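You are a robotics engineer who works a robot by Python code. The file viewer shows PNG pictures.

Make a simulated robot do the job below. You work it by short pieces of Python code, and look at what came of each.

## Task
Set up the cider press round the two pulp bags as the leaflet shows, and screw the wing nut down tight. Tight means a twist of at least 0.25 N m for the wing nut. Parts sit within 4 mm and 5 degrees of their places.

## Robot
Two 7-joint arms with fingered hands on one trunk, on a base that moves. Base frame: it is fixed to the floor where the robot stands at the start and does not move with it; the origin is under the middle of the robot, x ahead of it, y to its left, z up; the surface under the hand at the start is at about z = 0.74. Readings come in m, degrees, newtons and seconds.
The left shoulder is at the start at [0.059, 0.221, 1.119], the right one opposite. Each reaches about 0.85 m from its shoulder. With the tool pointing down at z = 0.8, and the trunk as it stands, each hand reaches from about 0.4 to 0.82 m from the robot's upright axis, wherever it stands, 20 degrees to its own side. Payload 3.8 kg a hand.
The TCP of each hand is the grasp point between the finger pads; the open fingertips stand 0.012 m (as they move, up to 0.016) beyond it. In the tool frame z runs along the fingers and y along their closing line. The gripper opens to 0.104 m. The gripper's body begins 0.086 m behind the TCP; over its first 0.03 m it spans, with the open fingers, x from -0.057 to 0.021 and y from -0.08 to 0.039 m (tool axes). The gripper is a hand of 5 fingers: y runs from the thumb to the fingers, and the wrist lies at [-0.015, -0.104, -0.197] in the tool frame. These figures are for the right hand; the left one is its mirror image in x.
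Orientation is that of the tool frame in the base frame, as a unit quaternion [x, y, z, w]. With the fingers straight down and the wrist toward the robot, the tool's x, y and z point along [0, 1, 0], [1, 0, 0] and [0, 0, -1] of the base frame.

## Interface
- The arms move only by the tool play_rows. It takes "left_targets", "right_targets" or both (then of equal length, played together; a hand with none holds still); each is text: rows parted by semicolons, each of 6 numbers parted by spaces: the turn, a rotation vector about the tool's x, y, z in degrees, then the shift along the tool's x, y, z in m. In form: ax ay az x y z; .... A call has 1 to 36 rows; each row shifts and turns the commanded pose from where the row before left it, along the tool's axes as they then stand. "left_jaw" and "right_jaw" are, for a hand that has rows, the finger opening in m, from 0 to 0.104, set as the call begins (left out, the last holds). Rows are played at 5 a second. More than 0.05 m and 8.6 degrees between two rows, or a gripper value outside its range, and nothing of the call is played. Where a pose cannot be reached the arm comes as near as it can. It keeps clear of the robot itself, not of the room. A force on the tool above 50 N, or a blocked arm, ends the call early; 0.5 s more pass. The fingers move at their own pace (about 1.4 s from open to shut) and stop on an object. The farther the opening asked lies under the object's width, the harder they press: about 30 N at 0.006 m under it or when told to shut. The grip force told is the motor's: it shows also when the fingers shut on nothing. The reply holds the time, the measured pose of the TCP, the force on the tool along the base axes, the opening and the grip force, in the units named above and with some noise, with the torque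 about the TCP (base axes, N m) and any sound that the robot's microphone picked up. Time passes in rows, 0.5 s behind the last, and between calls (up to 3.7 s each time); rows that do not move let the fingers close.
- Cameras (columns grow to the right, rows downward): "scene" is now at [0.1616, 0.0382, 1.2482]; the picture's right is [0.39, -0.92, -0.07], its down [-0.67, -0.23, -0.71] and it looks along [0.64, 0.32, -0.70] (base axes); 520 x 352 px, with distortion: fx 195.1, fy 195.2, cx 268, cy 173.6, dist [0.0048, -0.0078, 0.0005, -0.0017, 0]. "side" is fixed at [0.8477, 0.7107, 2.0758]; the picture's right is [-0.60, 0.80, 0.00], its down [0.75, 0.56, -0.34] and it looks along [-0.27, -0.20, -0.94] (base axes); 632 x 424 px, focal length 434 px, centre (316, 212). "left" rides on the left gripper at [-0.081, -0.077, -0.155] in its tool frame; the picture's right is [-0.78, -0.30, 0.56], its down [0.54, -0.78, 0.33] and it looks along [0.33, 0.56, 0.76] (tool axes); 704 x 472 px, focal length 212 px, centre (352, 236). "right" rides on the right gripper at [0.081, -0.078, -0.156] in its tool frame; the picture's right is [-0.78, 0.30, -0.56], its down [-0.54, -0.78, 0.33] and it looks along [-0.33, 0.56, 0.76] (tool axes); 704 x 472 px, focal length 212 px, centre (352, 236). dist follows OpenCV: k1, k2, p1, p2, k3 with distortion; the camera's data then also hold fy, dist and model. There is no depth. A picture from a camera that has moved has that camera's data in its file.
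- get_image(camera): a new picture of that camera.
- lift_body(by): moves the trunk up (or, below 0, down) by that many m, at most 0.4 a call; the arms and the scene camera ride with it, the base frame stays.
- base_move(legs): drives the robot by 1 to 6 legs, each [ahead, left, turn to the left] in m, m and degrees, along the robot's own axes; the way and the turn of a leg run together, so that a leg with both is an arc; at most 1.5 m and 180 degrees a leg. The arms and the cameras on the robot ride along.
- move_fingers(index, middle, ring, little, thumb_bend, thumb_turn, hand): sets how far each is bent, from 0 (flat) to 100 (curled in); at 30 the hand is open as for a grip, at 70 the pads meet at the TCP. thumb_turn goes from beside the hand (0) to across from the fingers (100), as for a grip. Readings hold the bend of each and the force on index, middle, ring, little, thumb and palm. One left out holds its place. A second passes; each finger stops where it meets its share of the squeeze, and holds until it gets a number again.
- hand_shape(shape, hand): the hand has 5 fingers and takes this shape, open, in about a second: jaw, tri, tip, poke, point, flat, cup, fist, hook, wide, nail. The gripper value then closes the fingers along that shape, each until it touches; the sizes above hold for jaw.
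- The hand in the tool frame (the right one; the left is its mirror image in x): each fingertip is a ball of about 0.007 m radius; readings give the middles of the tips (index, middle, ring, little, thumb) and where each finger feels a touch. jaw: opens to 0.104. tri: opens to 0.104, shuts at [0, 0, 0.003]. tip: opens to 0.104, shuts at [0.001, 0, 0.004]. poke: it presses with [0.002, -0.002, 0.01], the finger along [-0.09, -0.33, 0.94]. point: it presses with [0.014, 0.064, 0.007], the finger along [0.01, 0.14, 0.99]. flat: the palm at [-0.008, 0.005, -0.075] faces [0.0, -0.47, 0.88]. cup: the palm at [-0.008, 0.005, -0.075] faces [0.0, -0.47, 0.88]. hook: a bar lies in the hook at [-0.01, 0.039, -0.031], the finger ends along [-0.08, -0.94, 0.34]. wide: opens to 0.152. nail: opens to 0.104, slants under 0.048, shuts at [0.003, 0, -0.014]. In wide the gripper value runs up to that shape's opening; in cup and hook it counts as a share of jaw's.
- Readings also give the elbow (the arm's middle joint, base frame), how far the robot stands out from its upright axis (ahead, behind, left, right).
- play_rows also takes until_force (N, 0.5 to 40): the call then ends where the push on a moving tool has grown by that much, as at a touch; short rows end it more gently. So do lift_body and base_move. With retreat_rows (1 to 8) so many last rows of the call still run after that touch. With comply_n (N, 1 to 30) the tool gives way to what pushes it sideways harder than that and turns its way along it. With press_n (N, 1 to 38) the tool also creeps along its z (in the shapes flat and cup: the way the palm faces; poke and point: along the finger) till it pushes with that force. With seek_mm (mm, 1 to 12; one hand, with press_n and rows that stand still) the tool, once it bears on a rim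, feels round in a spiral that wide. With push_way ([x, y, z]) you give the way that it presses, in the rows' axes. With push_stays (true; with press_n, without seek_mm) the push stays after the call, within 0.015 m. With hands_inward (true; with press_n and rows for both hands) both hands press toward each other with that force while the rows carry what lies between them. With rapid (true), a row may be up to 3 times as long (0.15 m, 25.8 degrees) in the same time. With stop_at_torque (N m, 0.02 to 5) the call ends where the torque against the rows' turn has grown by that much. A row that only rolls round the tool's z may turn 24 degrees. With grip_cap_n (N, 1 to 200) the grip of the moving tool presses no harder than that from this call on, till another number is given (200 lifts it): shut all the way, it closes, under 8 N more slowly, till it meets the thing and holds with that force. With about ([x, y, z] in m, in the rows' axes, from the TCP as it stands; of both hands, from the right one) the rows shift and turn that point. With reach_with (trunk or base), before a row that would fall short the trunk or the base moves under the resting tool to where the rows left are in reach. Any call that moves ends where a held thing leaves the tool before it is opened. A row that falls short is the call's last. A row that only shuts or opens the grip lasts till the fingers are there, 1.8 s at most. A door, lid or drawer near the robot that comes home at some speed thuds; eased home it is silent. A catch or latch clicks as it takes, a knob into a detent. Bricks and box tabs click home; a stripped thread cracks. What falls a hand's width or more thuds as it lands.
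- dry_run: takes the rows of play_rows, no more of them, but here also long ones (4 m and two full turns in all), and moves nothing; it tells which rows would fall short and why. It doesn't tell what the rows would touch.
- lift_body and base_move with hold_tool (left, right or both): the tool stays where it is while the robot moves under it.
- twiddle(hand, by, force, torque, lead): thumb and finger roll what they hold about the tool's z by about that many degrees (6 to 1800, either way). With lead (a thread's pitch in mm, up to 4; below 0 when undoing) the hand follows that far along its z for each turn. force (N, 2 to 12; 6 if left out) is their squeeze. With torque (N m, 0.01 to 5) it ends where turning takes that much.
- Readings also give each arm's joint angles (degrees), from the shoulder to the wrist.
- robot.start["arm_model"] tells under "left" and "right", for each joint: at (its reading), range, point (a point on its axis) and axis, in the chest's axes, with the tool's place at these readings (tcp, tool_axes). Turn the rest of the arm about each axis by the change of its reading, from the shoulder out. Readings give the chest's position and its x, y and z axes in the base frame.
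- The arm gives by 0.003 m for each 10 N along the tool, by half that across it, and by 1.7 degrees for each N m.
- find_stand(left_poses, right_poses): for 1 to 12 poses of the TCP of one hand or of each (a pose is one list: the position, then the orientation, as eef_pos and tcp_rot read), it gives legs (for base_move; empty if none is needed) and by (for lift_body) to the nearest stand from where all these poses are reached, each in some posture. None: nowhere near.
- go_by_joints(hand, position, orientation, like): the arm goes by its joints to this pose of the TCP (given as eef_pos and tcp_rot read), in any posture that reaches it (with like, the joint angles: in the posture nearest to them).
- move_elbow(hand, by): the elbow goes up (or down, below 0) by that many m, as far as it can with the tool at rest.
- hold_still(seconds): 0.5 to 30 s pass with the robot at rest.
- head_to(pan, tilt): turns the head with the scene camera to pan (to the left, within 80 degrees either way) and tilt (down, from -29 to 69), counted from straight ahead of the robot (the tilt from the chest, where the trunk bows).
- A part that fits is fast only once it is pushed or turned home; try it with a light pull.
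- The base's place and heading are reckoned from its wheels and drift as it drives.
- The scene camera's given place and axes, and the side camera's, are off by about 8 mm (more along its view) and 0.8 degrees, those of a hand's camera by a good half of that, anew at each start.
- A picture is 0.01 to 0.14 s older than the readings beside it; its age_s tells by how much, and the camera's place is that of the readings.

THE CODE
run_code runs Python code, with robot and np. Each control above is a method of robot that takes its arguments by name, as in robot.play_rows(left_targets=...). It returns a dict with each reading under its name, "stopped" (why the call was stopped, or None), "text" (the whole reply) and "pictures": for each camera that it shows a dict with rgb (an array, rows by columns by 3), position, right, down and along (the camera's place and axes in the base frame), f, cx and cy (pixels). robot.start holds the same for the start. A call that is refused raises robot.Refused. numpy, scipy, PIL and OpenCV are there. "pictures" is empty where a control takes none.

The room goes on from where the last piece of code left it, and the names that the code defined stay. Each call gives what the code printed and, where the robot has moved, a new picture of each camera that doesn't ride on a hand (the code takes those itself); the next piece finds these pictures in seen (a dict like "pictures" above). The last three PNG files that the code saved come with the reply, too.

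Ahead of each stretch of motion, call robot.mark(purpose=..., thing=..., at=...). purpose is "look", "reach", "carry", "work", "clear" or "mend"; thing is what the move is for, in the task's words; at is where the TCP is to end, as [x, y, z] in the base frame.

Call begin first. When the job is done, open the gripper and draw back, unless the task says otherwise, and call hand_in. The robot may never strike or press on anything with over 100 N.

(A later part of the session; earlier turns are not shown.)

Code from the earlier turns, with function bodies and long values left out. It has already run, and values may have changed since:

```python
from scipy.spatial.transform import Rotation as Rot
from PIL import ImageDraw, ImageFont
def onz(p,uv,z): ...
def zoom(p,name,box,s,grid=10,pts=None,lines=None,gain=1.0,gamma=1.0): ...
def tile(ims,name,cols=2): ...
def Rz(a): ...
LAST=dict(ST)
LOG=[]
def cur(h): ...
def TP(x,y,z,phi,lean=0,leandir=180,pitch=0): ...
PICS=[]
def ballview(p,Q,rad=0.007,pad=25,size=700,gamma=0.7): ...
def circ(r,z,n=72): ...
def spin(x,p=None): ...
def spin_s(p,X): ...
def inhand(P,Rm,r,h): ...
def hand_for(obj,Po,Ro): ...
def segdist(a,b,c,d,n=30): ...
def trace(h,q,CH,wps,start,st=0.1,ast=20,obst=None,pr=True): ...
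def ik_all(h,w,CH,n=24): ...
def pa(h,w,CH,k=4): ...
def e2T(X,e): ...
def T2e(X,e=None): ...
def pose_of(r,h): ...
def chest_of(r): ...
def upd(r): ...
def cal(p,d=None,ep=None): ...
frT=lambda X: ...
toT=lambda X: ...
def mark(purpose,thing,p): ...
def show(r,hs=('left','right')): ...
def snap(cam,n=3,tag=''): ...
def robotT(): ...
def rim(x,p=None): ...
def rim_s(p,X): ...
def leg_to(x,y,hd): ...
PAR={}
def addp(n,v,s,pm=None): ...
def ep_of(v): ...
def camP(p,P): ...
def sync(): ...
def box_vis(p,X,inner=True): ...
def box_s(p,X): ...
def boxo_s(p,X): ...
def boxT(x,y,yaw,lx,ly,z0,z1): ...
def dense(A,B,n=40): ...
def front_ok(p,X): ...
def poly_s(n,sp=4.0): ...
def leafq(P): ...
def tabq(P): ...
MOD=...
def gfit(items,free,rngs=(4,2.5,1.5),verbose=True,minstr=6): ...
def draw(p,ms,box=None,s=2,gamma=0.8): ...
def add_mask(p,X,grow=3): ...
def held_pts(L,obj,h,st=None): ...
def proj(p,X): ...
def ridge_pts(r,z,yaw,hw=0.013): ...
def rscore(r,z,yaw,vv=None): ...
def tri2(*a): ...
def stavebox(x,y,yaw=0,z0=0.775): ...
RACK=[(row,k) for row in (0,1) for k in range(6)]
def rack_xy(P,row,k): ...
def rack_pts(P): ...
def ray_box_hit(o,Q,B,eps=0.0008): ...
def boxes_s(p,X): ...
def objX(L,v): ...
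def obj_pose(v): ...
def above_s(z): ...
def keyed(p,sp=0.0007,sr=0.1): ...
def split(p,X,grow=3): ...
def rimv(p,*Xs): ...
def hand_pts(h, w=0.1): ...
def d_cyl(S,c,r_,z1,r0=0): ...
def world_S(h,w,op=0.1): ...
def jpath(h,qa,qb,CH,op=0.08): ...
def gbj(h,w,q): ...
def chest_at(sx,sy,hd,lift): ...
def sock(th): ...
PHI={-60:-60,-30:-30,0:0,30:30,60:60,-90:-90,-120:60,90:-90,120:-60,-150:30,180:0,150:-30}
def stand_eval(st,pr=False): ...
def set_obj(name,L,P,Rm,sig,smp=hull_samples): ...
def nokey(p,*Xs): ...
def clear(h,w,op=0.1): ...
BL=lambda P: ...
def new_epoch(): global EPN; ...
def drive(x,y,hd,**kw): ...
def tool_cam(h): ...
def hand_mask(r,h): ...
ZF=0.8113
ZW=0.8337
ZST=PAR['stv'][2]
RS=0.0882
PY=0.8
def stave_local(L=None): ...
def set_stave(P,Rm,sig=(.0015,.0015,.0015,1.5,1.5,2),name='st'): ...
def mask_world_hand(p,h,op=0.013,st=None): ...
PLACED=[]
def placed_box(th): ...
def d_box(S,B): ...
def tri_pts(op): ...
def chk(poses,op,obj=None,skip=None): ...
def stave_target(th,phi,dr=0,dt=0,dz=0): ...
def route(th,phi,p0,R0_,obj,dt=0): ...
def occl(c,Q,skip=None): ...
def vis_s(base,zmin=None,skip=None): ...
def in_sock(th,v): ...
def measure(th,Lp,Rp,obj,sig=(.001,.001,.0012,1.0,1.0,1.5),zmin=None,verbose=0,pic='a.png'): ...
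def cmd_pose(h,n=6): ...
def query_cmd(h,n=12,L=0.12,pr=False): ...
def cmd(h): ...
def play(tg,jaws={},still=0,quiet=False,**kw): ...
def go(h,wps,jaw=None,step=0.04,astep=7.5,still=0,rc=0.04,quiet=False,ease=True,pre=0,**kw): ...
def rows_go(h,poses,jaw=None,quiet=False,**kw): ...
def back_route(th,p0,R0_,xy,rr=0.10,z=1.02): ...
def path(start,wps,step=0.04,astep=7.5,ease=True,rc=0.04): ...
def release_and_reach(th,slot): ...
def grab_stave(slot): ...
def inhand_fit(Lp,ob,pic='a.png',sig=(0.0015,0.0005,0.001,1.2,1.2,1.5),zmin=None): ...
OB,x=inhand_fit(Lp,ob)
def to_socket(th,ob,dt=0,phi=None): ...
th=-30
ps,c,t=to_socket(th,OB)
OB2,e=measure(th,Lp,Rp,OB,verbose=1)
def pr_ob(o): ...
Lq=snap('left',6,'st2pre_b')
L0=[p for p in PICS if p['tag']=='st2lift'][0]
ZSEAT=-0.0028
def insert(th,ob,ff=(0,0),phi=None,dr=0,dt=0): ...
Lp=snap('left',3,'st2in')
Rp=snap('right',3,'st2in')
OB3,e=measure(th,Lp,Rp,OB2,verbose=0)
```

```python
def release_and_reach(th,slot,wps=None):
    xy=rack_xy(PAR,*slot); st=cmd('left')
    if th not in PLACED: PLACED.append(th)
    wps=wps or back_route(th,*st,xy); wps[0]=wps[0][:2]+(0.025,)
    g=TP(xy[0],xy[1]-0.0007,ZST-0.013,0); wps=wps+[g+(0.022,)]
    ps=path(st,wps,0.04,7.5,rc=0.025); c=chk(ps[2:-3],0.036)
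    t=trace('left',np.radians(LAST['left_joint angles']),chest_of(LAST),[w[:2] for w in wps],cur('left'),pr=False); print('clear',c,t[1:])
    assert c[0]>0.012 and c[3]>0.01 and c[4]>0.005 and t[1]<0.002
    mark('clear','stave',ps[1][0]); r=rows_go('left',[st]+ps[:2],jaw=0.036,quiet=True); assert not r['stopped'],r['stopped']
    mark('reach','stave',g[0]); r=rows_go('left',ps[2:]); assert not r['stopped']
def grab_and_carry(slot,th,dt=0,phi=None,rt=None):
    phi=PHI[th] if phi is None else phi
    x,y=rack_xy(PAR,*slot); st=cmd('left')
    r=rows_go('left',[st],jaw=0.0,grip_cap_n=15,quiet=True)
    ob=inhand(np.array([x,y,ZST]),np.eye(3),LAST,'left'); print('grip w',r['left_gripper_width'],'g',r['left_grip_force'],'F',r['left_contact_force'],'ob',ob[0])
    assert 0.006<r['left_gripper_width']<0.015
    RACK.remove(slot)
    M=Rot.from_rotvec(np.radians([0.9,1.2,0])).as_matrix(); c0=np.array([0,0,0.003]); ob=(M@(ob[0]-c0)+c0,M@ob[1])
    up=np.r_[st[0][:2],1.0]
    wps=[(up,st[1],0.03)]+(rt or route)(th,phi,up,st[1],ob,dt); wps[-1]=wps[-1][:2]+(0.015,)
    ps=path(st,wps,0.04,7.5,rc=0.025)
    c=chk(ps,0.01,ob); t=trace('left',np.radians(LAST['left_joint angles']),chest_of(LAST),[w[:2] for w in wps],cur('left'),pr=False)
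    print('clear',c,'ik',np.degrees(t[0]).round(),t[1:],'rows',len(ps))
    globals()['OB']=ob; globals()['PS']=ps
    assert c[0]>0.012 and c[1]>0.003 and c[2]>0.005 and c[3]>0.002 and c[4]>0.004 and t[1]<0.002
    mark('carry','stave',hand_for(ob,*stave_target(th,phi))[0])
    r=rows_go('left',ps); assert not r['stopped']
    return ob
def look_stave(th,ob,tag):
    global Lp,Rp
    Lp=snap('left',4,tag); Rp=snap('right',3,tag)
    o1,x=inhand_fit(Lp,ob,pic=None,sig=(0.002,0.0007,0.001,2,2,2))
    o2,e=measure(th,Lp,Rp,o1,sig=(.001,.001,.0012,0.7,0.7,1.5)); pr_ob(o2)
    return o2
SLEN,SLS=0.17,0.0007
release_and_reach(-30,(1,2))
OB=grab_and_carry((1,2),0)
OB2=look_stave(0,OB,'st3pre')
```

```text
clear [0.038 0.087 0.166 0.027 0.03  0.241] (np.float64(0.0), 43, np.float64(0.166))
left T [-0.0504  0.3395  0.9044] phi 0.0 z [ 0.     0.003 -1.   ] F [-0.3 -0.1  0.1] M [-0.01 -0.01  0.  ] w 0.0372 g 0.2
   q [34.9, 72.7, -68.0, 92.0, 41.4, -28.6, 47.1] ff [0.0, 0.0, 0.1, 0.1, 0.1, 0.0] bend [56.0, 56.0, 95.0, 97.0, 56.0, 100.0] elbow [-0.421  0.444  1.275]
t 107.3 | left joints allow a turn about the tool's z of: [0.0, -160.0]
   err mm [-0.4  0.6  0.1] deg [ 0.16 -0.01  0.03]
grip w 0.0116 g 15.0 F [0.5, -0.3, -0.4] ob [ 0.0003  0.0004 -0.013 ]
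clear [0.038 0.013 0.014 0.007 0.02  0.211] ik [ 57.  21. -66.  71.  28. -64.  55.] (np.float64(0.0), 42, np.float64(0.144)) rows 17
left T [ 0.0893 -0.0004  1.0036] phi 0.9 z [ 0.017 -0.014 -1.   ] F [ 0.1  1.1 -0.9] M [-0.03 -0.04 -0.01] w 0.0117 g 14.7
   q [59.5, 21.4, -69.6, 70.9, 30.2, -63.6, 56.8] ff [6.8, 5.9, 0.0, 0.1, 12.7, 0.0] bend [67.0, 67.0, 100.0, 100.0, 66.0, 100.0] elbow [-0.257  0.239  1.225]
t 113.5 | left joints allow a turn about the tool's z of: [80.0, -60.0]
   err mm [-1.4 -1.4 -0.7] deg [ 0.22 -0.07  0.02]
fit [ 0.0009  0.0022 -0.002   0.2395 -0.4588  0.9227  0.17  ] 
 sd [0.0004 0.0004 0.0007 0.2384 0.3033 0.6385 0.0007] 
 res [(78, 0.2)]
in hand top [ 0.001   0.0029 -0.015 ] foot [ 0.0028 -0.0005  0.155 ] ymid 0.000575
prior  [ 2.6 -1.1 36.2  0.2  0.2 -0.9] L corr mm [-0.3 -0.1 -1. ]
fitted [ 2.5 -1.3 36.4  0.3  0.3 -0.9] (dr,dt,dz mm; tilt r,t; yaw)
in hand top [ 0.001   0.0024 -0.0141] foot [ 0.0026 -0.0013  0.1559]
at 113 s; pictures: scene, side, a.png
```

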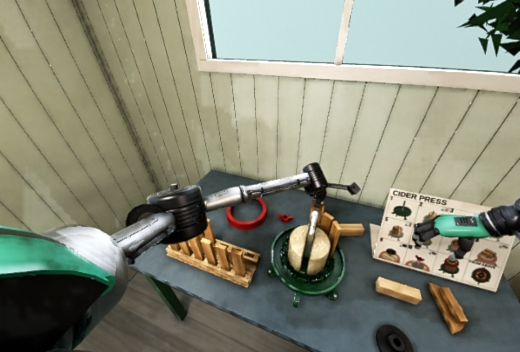

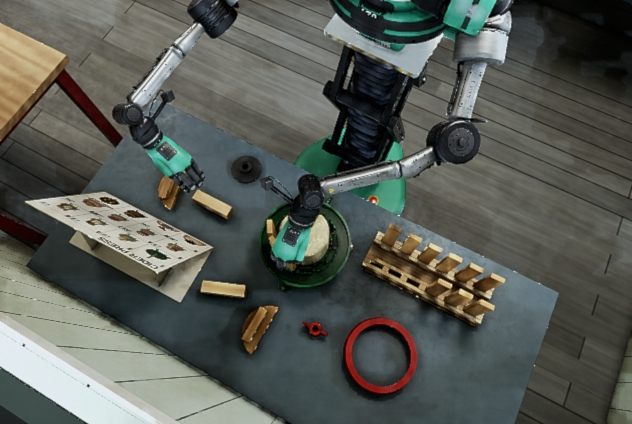

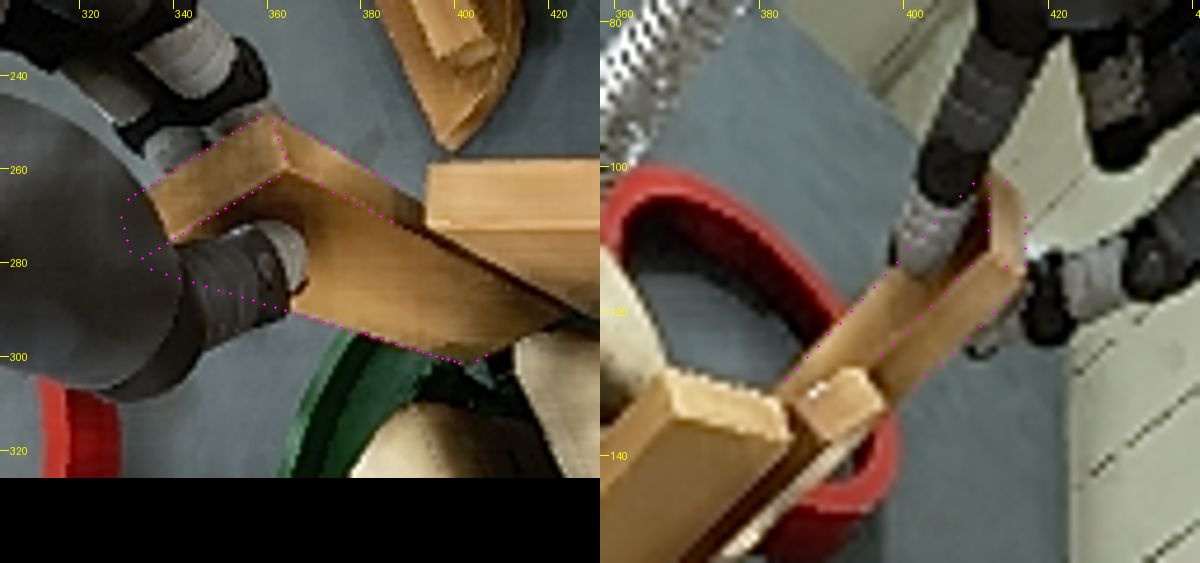

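```python
h=insert(0,OB2,ff=(0.0002,-0.0011))
Lp=snap('left',3,'st3in'); Rp=snap('right',3,'st3in')
OB3,e=measure(0,Lp,Rp,OB2,verbose=0); pr_ob(OB3)
```

```text
STOPPED: stopped in row 9 (left hand): the force on the tool changed by as much as was asked; the commanded pose now lies on the row's line, as far along as the tool got
left T [ 0.0872 -0.0005  0.9649] phi 1.5 z [ 0.025 -0.013 -1.   ] F [0.3 0.5 0.6] M [ 0.    0.01 -0.02] w 0.0117 g 15.2
   q [56.3, 19.9, -70.4, 67.7, 26.3, -59.9, 59.2] ff [6.9, 6.4, 0.0, 0.0, 13.2, 0.0] bend [67.0, 67.0, 100.0, 100.0, 66.0, 100.0] elbow [-0.266  0.234  1.21 ]
t 116.1 | left joints allow a turn about the tool's z of: [80.0, -60.0] / stopped in row 9 (left hand): the force on the tool changed by as much as was asked; the commanded pose now lies on the row's line, as far along as the tool got
foot dr,dt,dz [ 1.4 -1.3  0.5]
prior  [ 1.6 -1.6 -3.4 -0.1  0.3 -0.3] L corr mm [ 0.5 -0.  -1. ]
fitted [-0.2  0.9 -3.7  0.2 -0.2 -1. ] (dr,dt,dz mm; tilt r,t; yaw)
in hand top [ 0.002   0.0017 -0.0127] foot [ 0.0048 -0.003   0.1573]
at 116 s; pictures: scene, side, a.png
```

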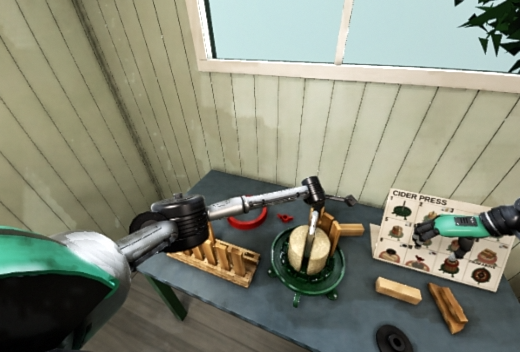

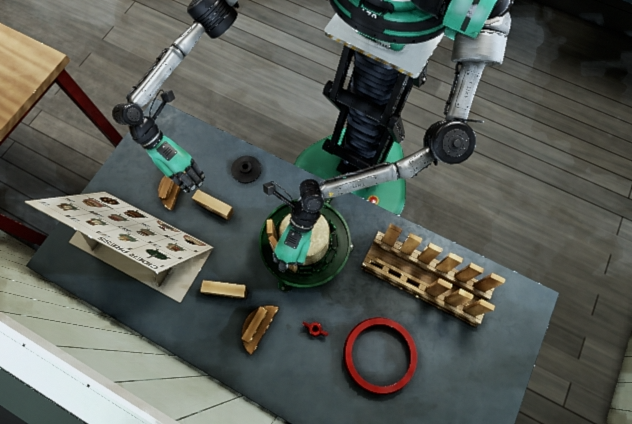

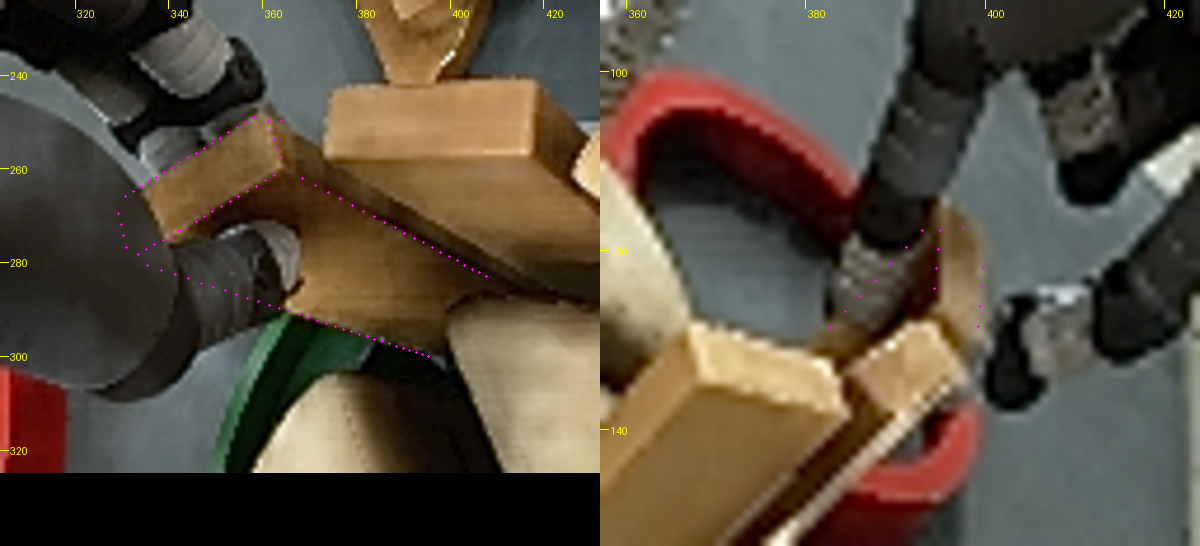

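```python
def touch_mid():
    t=LAST['left_fingertips']; return ((t[0][1]+t[1][1])/2+t[4][1])/2+0.0013
def look_stave(th,ob,tag):
    global Lp,Rp
    Lp=snap('left',4,tag); Rp=snap('right',3,tag)
    a=ob[0].copy(); a[1]+=touch_mid()-(ob[0]+ob[1]@[0,0,-0.016])[1]
    o1,x=inhand_fit(Lp,(a,ob[1]),pic=None,sig=(0.002,0.0006,0.0007,2,2,2))
    o2,e=measure(th,Lp,Rp,o1,sig=(.001,.001,.0012,0.7,0.7,1.5)); pr_ob(o2)
    return o2
release_and_reach(0,(1,3))
OB=grab_and_carry((1,3),30)
OB2=look_stave(30,OB,'st4pre')
```

```text
clear [0.039 0.088 0.167 0.027 0.03  0.234] (np.float64(0.0), 44, np.float64(0.166))
left T [-0.0476  0.398   0.9046] phi 0.0 z [-0.001  0.002 -1.   ] F [ 0.7 -0.  -0.1] M [ 0.03 -0.    0.  ] w 0.0356 g 0.0
   q [34.0, 74.9, -66.3, 84.8, 58.2, -23.3, 29.4] ff [0.0, 0.0, 0.0, 0.0, 0.0, 0.0] bend [56.0, 56.0, 95.0, 96.0, 56.0, 100.0] elbow [-0.43   0.448  1.283]
t 121.7 | left joints allow a turn about the tool's z of: [0.0, -150.0]
   err mm [ 2.5 -0.7  0.3] deg [0.09 0.07 0.03]
grip w 0.0099 g 14.9 F [-0.1, 0.8, -0.2] ob [ 0.0012 -0.0026 -0.0129]
clear [0.041 0.013 0.014 0.007 0.019 0.227] ik [ 57.  20. -65.  71.  20. -82.  81.] (np.float64(0.0), 33, np.float64(0.144)) rows 16
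left T [0.081  0.0475 1.0065] phi 30.9 z [ 0.025 -0.01  -1.   ] F [-0.5 -0.3  0.3] M [-0.02  0.09  0.01] w 0.0081 g 14.6
   q [57.9, 20.1, -67.0, 71.4, 20.9, -82.1, 82.4] ff [7.0, 6.9, 0.0, 0.0, 14.0, 0.0] bend [69.0, 69.0, 100.0, 100.0, 64.0, 100.0] elbow [-0.262  0.236  1.222]
t 127.5 | left joints allow a turn about the tool's z of: [120.0, -50.0]
   err mm [-0.2  0.5  2.1] deg [-0.02 -0.15  0.06]
fit [-0.0007  0.0008 -0.0002 -0.2723 -2.4464  1.1413  0.17  ] 
 sd [0.0004 0.0003 0.0006 0.1698 0.3656 0.6169 0.0007] 
 res [(77, 0.18)]
in hand top [ 0.0009 -0.0011 -0.0131] foot [-0.003  -0.0028  0.1569] ymid -0.0033749999999999995
prior  [ 4.4 -6.3 37.3 -0.3  2.5 -1. ] L corr mm [-0.6  0.1 -1. ]
fitted [ 4.6 -6.2 37.2 -0.3  2.6 -1.2] (dr,dt,dz mm; tilt r,t; yaw)
in hand top [ 0.0018 -0.0018 -0.0119] foot [-0.0022 -0.0037  0.1581]
at 128 s; pictures: scene, side, a.png
```

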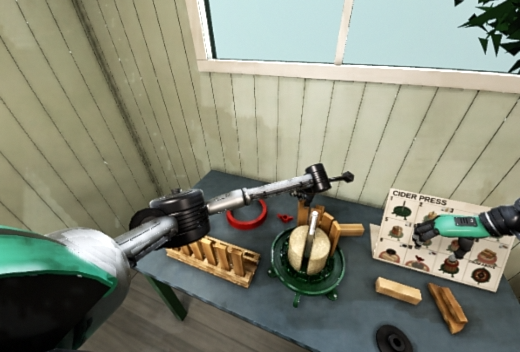

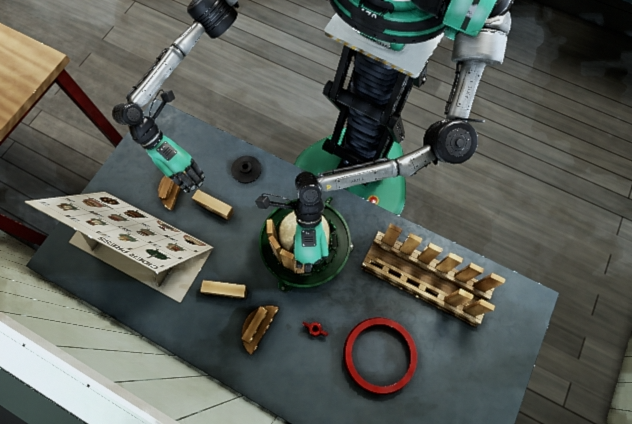

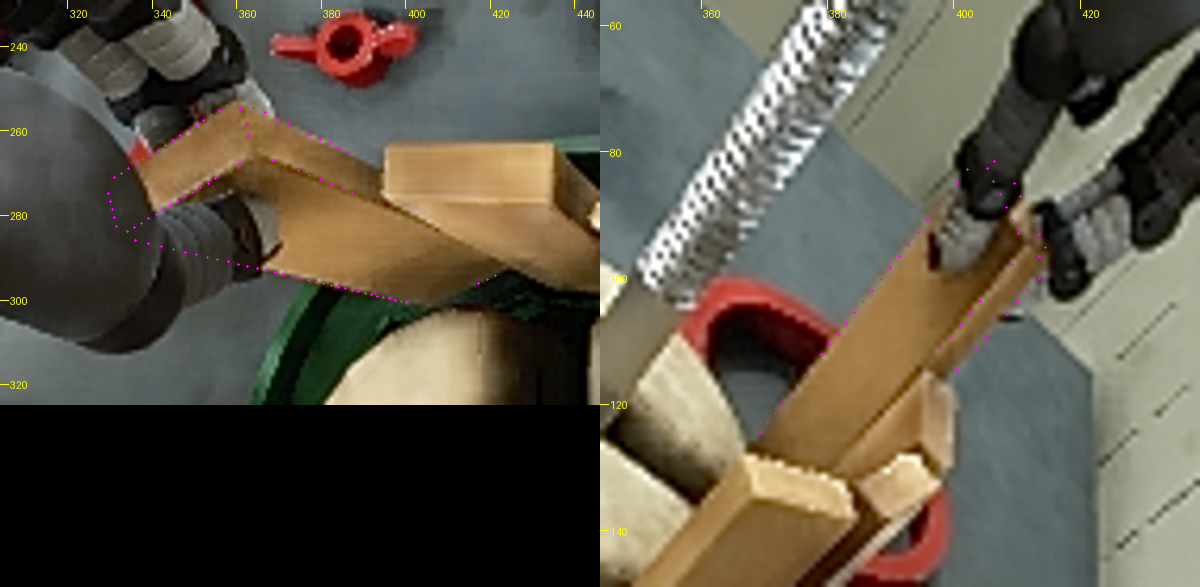

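```python
h=insert(30,OB2,ff=(0.0002,-0.0005))
Lp=snap('left',3,'st4in'); Rp=snap('right',3,'st4in')
OB3,e=measure(30,Lp,Rp,OB2,verbose=0); pr_ob(OB3)
```

```text
STOPPED: stopped in row 8 (left hand): the force on the tool changed by as much as was asked; the commanded pose now lies on the row's line, as far along as the tool got
left T [0.0774 0.045  0.9788] phi 32.0 z [-0.001  0.027 -1.   ] F [0.3 0.2 0.3] M [-0.   -0.01 -0.04] w 0.0078 g 14.7
   q [56.8, 16.8, -68.2, 66.1, 19.1, -81.5, 82.9] ff [6.4, 8.1, 0.0, 0.0, 14.5, 0.0] bend [69.0, 70.0, 100.0, 100.0, 64.0, 100.0] elbow [-0.259  0.221  1.214]
t 129.6 | left joints allow a turn about the tool's z of: [110.0, -40.0] / stopped in row 8 (left hand): the force on the tool changed by as much as was asked; the commanded pose now lies on the row's line, as far along as the tool got
foot dr,dt,dz [-0.3  0.5 12.2]
prior  [-0.6  0.7  8.1 -0.1  0.  -0. ] L corr mm [-0.1  0.3 -1.2]
fitted [-0.8  1.4  8.3  0.1 -0.1 -1. ] (dr,dt,dz mm; tilt r,t; yaw)
in hand top [ 0.0024 -0.0016 -0.0108] foot [-0.0013 -0.0042  0.1592]
at 130 s; pictures: scene, side, a.png
```

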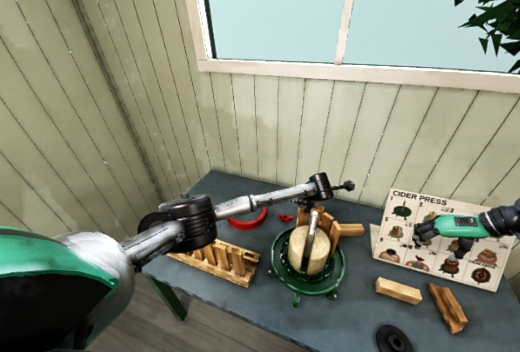

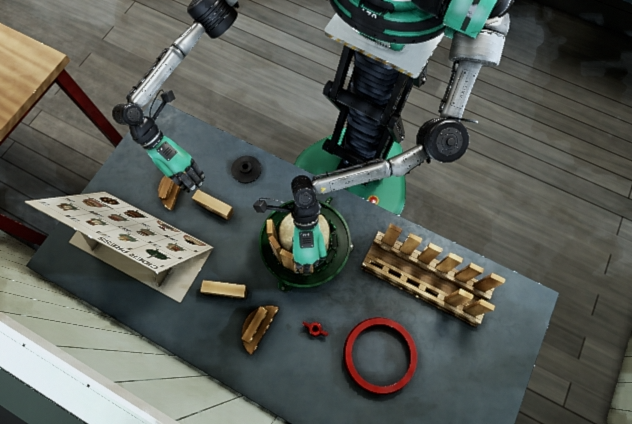

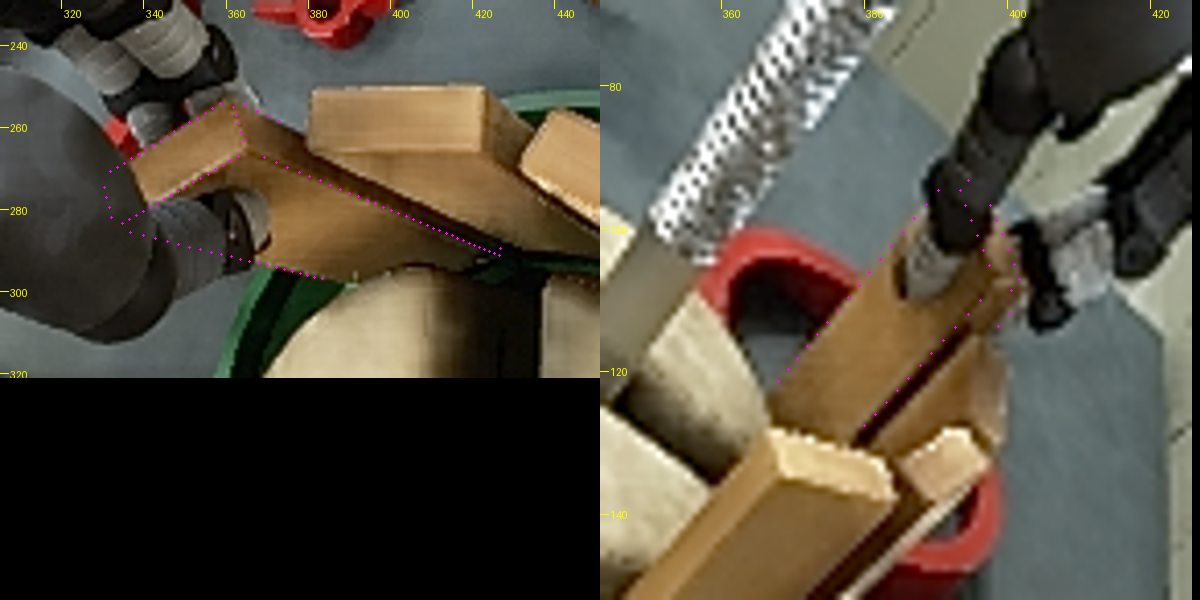

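```python
def nudge(th,dt,dr=0,down=0.016):
    p,R=cmd('left'); tv=Rz(th+PY)@np.array([0,1,0]); rv=Rz(th+PY)@np.array([1,0,0])
    pm=cur('left')[0]; p1=p+dt*tv+dr*rv; p1[2]=pm[2]
    n=int(np.ceil(down/0.005))
    r=rows_go('left',[(p1-[0,0,down*k/n],R) for k in range(n+1)],until_force=4)
    print('moved t,r,z mm',((cur('left')[0]-pm)@np.array([tv,rv,[0,0,1]]).T*1e3).round(1))
query_cmd('left',pr=True)
nudge(30,-0.0025,0.0005,0.017)
Lp=snap('left',3,'st4in'); Rp=snap('right',3,'st4in')
OB4,e=measure(30,Lp,Rp,OB3,verbose=0); pr_ob(OB4)
```

```text
cmd left 12 [0.0782 0.0455 0.9778] meas-cmd mm [-0.8 -0.6  1. ] deg [ 0.05 -0.11 -0.07] res 0.12
STOPPED: stopped in row 3 (left hand): the force on the tool changed by as much as was asked; the commanded pose now lies on the row's line, as far along as the tool got
left T [0.0788 0.0427 0.9788] phi 32.0 z [-0.001  0.027 -1.   ] F [-0.1 -0.1 -0.3] M [-0.05  0.02  0.01] w 0.0075 g 15.3
   q [57.0, 16.1, -68.0, 65.1, 18.9, -81.2, 82.6] ff [6.0, 8.2, 0.0, 0.0, 14.3, 0.0] bend [68.0, 70.0, 100.0, 100.0, 64.0, 100.0] elbow [-0.258  0.217  1.214]
t 130.8 | left joints allow a turn about the tool's z of: [110.0, -40.0] / stopped in row 3 (left hand): the force on the tool changed by as much as was asked; the commanded pose now lies on the row's line, as far along as the tool got
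moved t,r,z mm [-2.6  0.   0. ]
prior  [ 0.  -2.   7.4  0.1 -0.  -1. ] L corr mm [ 0.9  0.3 -0.7]
fitted [-1.8  0.5  7.9  0.9 -0.7 -1.2] (dr,dt,dz mm; tilt r,t; yaw)
in hand top [ 0.0023 -0.0004 -0.0103] foot [ 0.0004 -0.0052  0.1596]
at 131 s; pictures: scene, side, a.png
```

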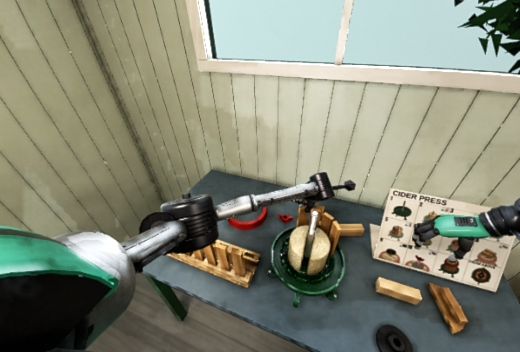

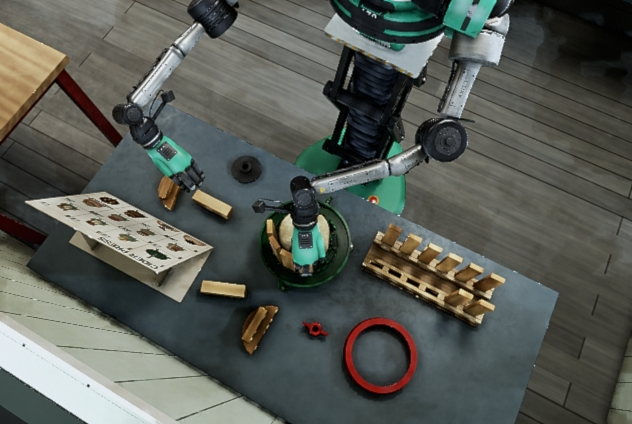

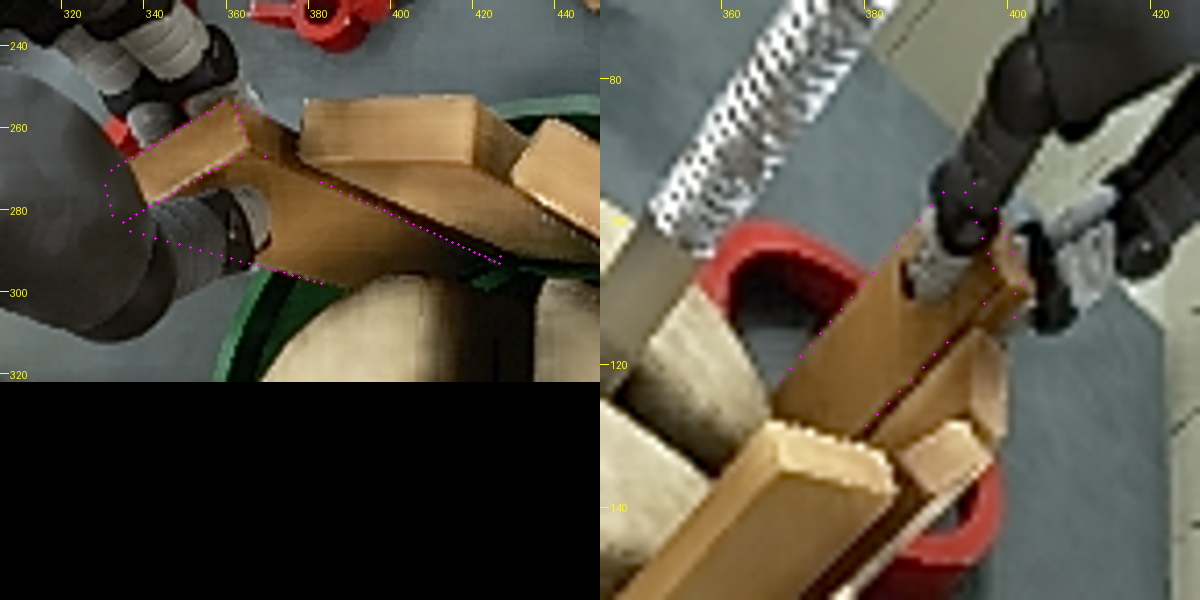

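```python
print([(i,p['cam'],p['tag']) for i,p in enumerate(PICS)][-26:])
zoom(Lp,None,[370,240,520,340],8,10,gamma=0.6).save('a.png')
Lr=[p for p in PICS if p['tag']=='pre2'][0]
zoom(Lr,None,[480,60,704,220],6,10,gamma=0.55).save('b.png')
```

```text
[(58, 'right', ''), (59, 'scene', ''), (60, 'left', 'stave1 pre'), (61, 'right', ''), (62, 'left', 'st1in'), (63, 'right', 'st1in'), (64, 'left', 'st1in2'), (65, 'right', 'st1in2'), (66, 'left', 'pre2'), (67, 'right', 'after1'), (68, 'left', 'st2lift'), (69, 'left', 'st2pre'), (70, 'right', 'st2pre'), (71, 'left', 'st2pre_b'), (72, 'left', 'st2in'), (73, 'right', 'st2in'), (74, 'left', 'st3pre'), (75, 'right', 'st3pre'), (76, 'left', 'st3in'), (77, 'right', 'st3in'), (78, 'left', 'st4pre'), (79, 'right', 'st4pre'), (80, 'left', 'st4in'), (81, 'right', 'st4in'), (82, 'left', 'st4in'), (83, 'right', 'st4in')]
at 131 s; pictures: a.png, b.png
```

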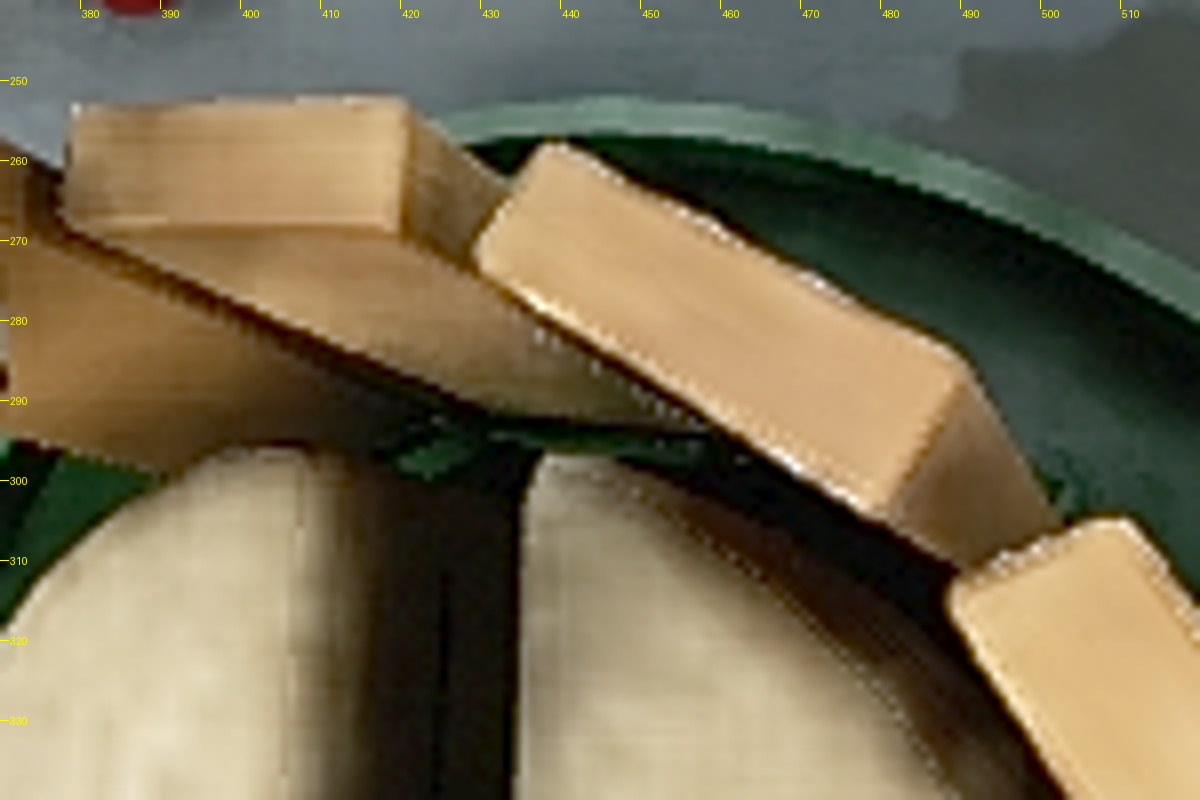

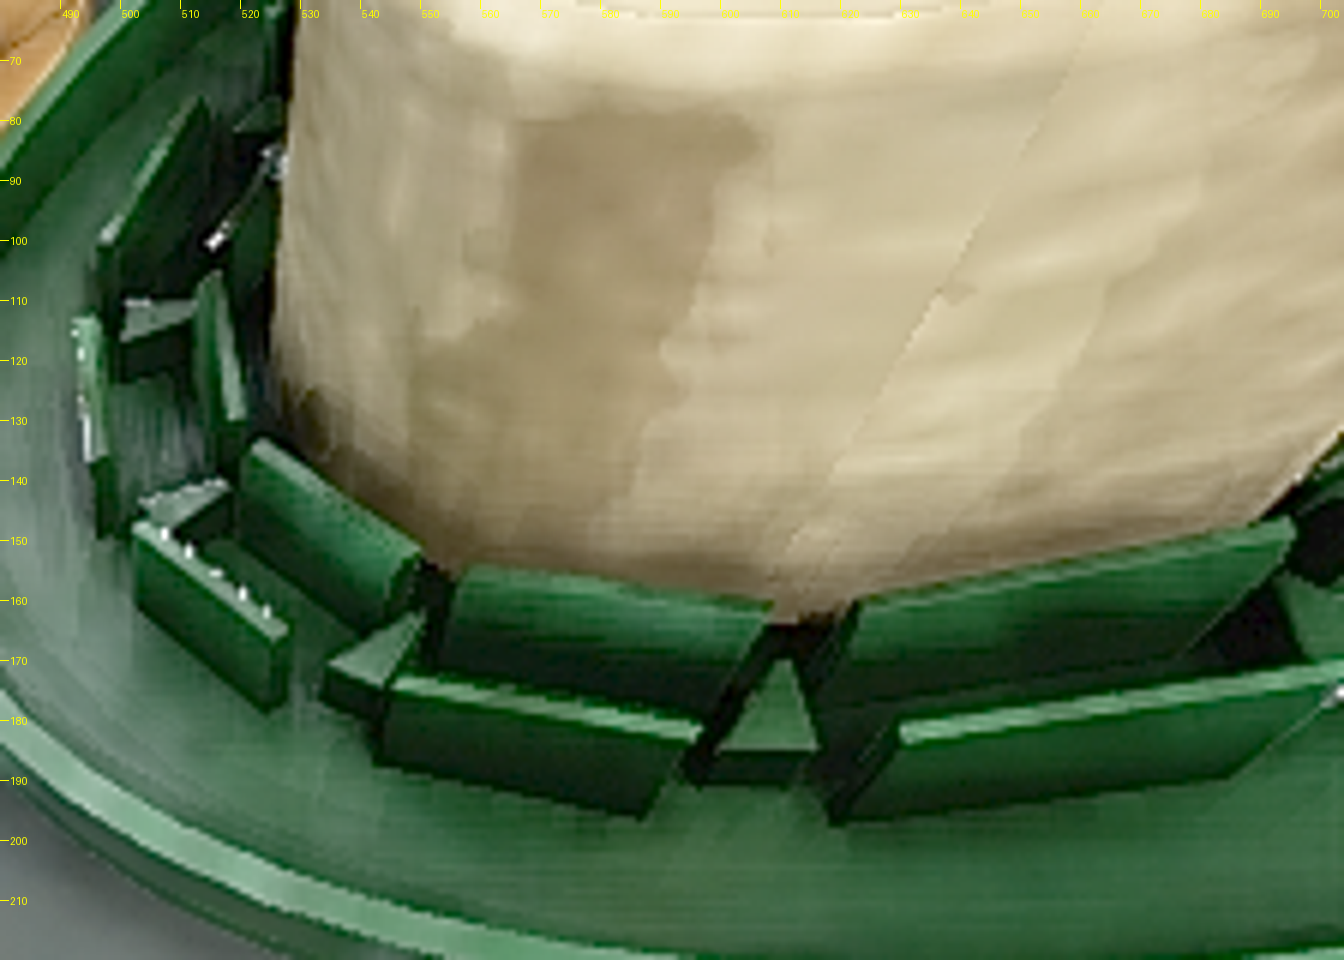

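```python
keyed(Lr); Lr2=rimv(Lr,None) if False else Lr
gfit([(Lr,['rim','tab','rack'])],[Lr['key']],rngs=(2.5,1.5),verbose=2)
c=camP(Lr,PAR)
for z in(0.819,0.821,0.823):
    for nm,u in[('105 apexL',(608,170)),('apexR',(612,170)),('baseL',(599.3,185.2)),('baseR',(616.3,185.2)),('75 apex',(549.8,162.5)),('base',(534.3,171)),('base',(543.3,176.5)),('45 apex',(517.5,140.5)),('b',(502.5,143.8)),('b',(507,148.5))]:
        q=onz(c,np.array(u,float),z); print(z,nm,round(np.hypot(*q[:2])*1e3,1),round(np.degrees(np.arctan2(q[1],q[0])),2))
items=[]
for t_ in PLACED:
    s=sock(t_); set_stave(np.r_[s[:2],0.978],Rz(t_+PY),(.002,.002,.002,0.5,0.5,2),name='s%d'%t_)
    MOD['s%d'%t_]=(MOD['s%d'%t_][0],vis_s(box_s,0.93,t_))
nm=['s%d'%t_ for t_ in PLACED]
its=[(PICS[i],nm) for i in(78,80,82)]+[(mask_world_hand(PICS[i],'left'),nm) for i in(79,81,83)]
gfit(its,nm,rngs=(3,2,1.3),verbose=2)
for t_ in PLACED: print(t_,in_sock(t_,PAR['s%d'%t_]))
```

```text
pic140612119798592 [-0.0005 -0.0004 -0.0001 -0.0373  0.0477 -0.0558] sd [0.0002 0.0001 0.0002 0.0281 0.0399 0.0231]
  left pre2 [('rim', 421, 0.15), ('tab', 74, 0.26), ('rack', 293, 0.39)]
0.819 105 apexL 78.5 134.42
0.819 apexR 78.6 136.11
0.819 baseL 93.7 132.29
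0.819 baseR 93.6 138.24
0.819 75 apex 79.6 104.48
0.819 base 93.1 101.79
0.819 base 94.8 107.98
0.819 45 apex 81.2 73.28
0.819 b 94.4 70.79
0.819 b 92.9 76.11
0.821 105 apexL 79.8 134.17
0.821 apexR 79.9 135.83
0.821 baseL 94.9 132.13
0.821 baseR 94.7 137.96
0.821 75 apex 80.8 104.94
0.821 base 94.2 102.24
0.821 base 95.9 108.31
0.821 45 apex 81.8 74.32
0.821 b 94.8 71.72
0.821 b 93.4 76.99
0.823 105 apexL 81.0 133.94
0.823 apexR 81.1 135.55
0.823 baseL 96.0 131.97
0.823 baseR 95.8 137.69
0.823 75 apex 81.9 105.39
0.823 base 95.2 102.68
0.823 base 97.0 108.62
0.823 45 apex 82.4 75.36
0.823 b 95.3 72.65
0.823 b 94.0 77.86
s-60 [  0.0438  -0.0769   0.9802   0.3664   0.6321 -59.4068] sd [0.0001 0.0001 0.0003 0.4079 0.3529 0.2529]
s-30 [  0.0762  -0.0443   0.9796   0.1965   0.2021 -28.649 ] sd [0.0001 0.0001 0.0005 0.3533 0.3574 0.3433]
s0 [ 0.0882  0.0007  0.9788 -0.1304  0.0525  1.5635] sd [0.0002 0.0003 0.0006 0.4495 0.3751 0.4565]
  left st4pre [('s-60', 93, 0.31), ('s-30', 70, 0.4), ('s0', 55, 0.18)]
  left st4in [('s-60', 107, 0.59), ('s-30', 80, 0.46), ('s0', 60, 0.26)]
  left st4in [('s-60', 108, 0.4), ('s-30', 80, 0.56), ('s0', 59, 0.15)]
  right st4pre [('s-60', 44, 0.28), ('s-30', 27, 0.23), ('s0', 16, 0.12)]
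  right st4in [('s-60', 44, 0.25), ('s-30', 27, 0.24), ('s0', 15, 0.17)]
  right st4in [('s-60', 44, 0.27), ('s-30', 27, 0.22), ('s0', 16, 0.12)]
-60 [-1.6 -2.8 -1.1  0.6  0.4 -0.2]
-30 [-0.9 -1.3 -1.7  0.3 -0.1  0.6]
0 [-0.2 -1.  -2.5  0.1  0.1  0.8]
at 131 s; pictures: none, as the robot has not moved
```

```python
PY=0.1
def nudge(th,dt,dr=0,down=0.016,up=0.003):
    p,R=cmd('left'); tv=Rz(th+PY)@np.array([0,1,0]); rv=Rz(th+PY)@np.array([1,0,0])
    pm=cur('left')[0]; p0=p.copy(); p0[2]=pm[2]+up; p1=p0+dt*tv+dr*rv
    n=int(np.ceil((down+up)/0.005))
    r=rows_go('left',[(p0,R)]+[(p1-[0,0,(down+up)*k/n],R) for k in range(n+1)],until_force=4)
    print('moved t,r,z mm',((cur('left')[0]-pm)@np.array([tv,rv,[0,0,1]]).T*1e3).round(1))
nudge(30,-0.0018,0.0003,0.017)
Lp=snap('left',3,'st4in'); Rp=snap('right',3,'st4in')
OB5,e=measure(30,Lp,Rp,OB4,verbose=0); pr_ob(OB5)
```

```text
STOPPED: stopped in row 5 (left hand): the force on the tool changed by as much as was asked; the commanded pose now lies on the row's line, as far along as the tool got
left T [0.0811 0.0415 0.9777] phi 32.0 z [-0.001  0.027 -1.   ] F [-0.2  0.   0.2] M [ 0.01 -0.01 -0.01] w 0.0071 g 14.8
   q [57.0, 15.5, -67.8, 64.3, 18.6, -81.0, 82.4] ff [5.9, 8.3, 0.0, 0.0, 14.3, 0.0] bend [68.0, 70.0, 100.0, 100.0, 64.0, 100.0] elbow [-0.26   0.214  1.212]
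t 132.3 | left joints allow a turn about the tool's z of: [110.0, -40.0] / stopped in row 5 (left hand): the force on the tool changed by as much as was asked; the commanded pose now lies on the row's line, as far along as the tool got
moved t,r,z mm [-2.2  1.4 -1.1]
prior  [-0.2 -1.1  6.4  0.9 -0.6 -0.5] L corr mm [ 0.6  0.1 -0.3]
fitted [-2.1  0.1  6.3  1.3 -0.9  0.1] (dr,dt,dz mm; tilt r,t; yaw)
in hand top [ 0.0025 -0.0008 -0.0098] foot [ 0.0012 -0.0069  0.1601]
at 132 s; pictures: scene, side, a.png
```

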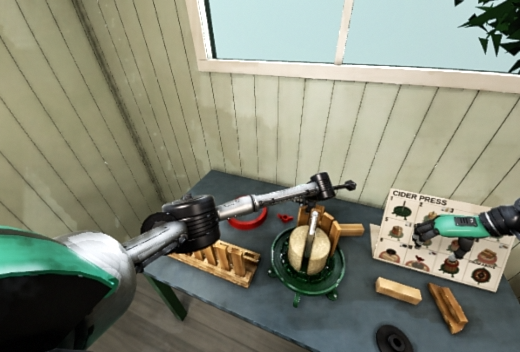

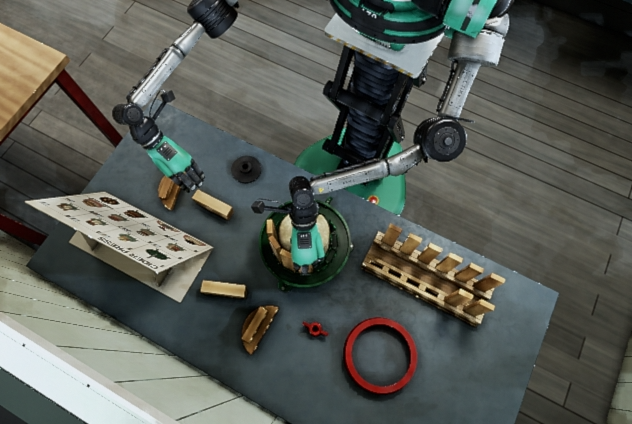

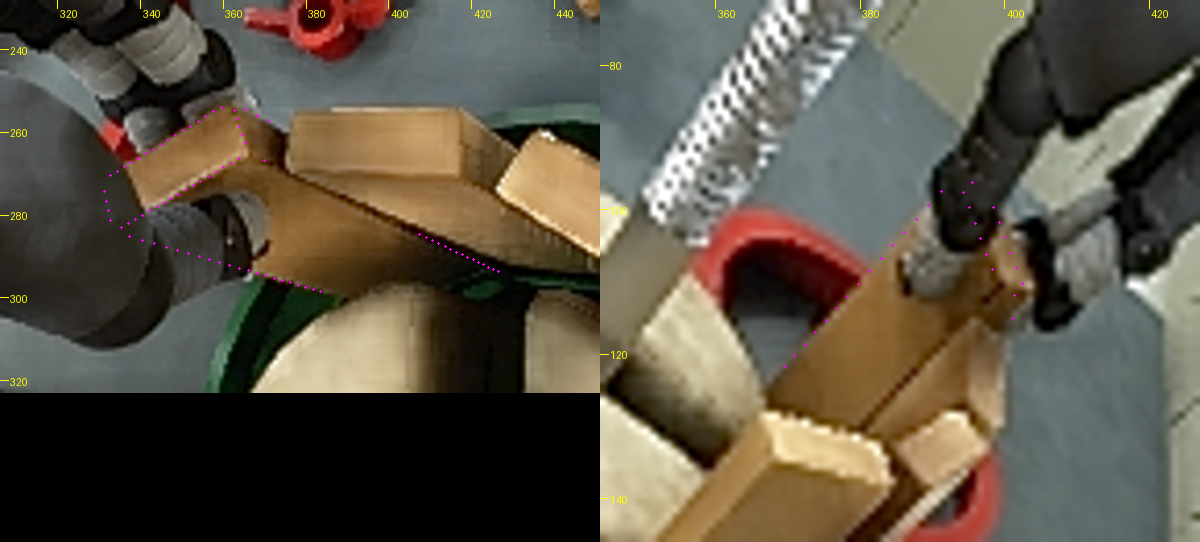

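```python
Lq=snap('left',12,'st4in_b')
ids=[78,80,82,len(PICS)-1]
tile([zoom(PICS[i],None,[350,250,450,315],7,10,gamma=0.45) for i in ids],'a.png')
for r in LOG[-5:]: print(r['time_s'],r['left_fingertips'][:2],r['left_fingertips'][4],r['left_touch'],r['left_contact_force'],r['left_moment'])
# overlay the sockets
def sock_pts(th):
    Q=[]
    for r_,z in((0.078,ZW),(0.0983,ZW)): Q+=list(dense((r_,-0.018,z),(r_,0.018,z),12))
    Q=np.array(Q)@Rz(th+PY).T; W=[]
    for s in(-15,15): W+=list(np.array(list(dense((0.0798,0.001,0.821),(0.0948,0.0048,0.821),6))+list(dense((0.0798,-0.001,0.821),(0.0948,-0.0048,0.821),6)))@Rz(th+s+PY).T)
    return np.vstack([Q,W])
Lq['key']=Lp['key']; c=camP(Lq,PAR); box=[380,270,450,315]; s=16
im=zoom(Lq,None,box,s,10,gamma=0.4); d=ImageDraw.Draw(im)
for q in (proj(c,np.vstack([sock_pts(30),sock_pts(0)]))-box[:2])*s: d.ellipse([q[0]-2,q[1]-2,q[0]+2,q[1]+2],fill=(255,0,255))
X=boxT(*sock(30)[:2],30+PY,0.013,0.0376,0.821,0.99)
for a in X[X[:,2]<0.9]:
    for q in (proj(c,dense(a,a+[0,0,0.08],20))-box[:2])*s: d.ellipse([q[0]-2,q[1]-2,q[0]+2,q[1]+2],fill=(0,255,255))
im.save('b.png')
```

```text
123.2 [[-0.0092, 0.0094, 0.0038], [0.0092, 0.0091, 0.004]] [0.0, -0.0149, 0.0021] [[-0.008, 0.0035, 0.0043], [0.0092, 0.004, 0.0046], None, None, [0.0002, -0.0114, 0.0026]] [-0.1, 0.8, -0.2] [-0.02, -0.04, 0.01]
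127.5 [[-0.0089, 0.008, 0.0042], [0.0087, 0.0091, 0.0043]] [-0.0022, -0.0153, 0.0028] [[-0.0086, 0.0037, 0.0038], [0.0085, 0.0039, 0.0045], None, None, [-0.0003, -0.0102, 0.003]] [-0.4, -0.4, 0.3] [-0.03, 0.09, 0.01]
129.6 [[-0.0089, 0.008, 0.0042], [0.0081, 0.0085, 0.0029]] [-0.0022, -0.0153, 0.0028] [[-0.0086, 0.0039, 0.0044], [0.0074, 0.0049, 0.0025], None, None, [-0.0008, -0.0098, 0.0032]] [0.3, 0.3, 0.3] [0.0, -0.01, -0.04]
130.8 [[-0.0113, 0.0077, 0.0035], [0.0081, 0.0085, 0.0029]] [-0.0022, -0.0153, 0.0028] [[-0.0093, 0.0037, 0.0044], [0.008, 0.0036, 0.0028], None, None, [-0.0013, -0.0098, 0.0033]] [-0.1, -0.1, -0.3] [-0.05, 0.01, 0.01]
132.3 [[-0.0113, 0.0077, 0.0035], [0.0081, 0.0085, 0.0029]] [-0.0022, -0.0153, 0.0028] [[-0.0104, 0.0037, 0.0036], [0.0082, 0.0038, 0.0038], None, None, [-0.0013, -0.0099, 0.0037]] [-0.2, 0.0, 0.2] [0.01, -0.01, -0.01]
at 132 s; pictures: a.png, b.png
```

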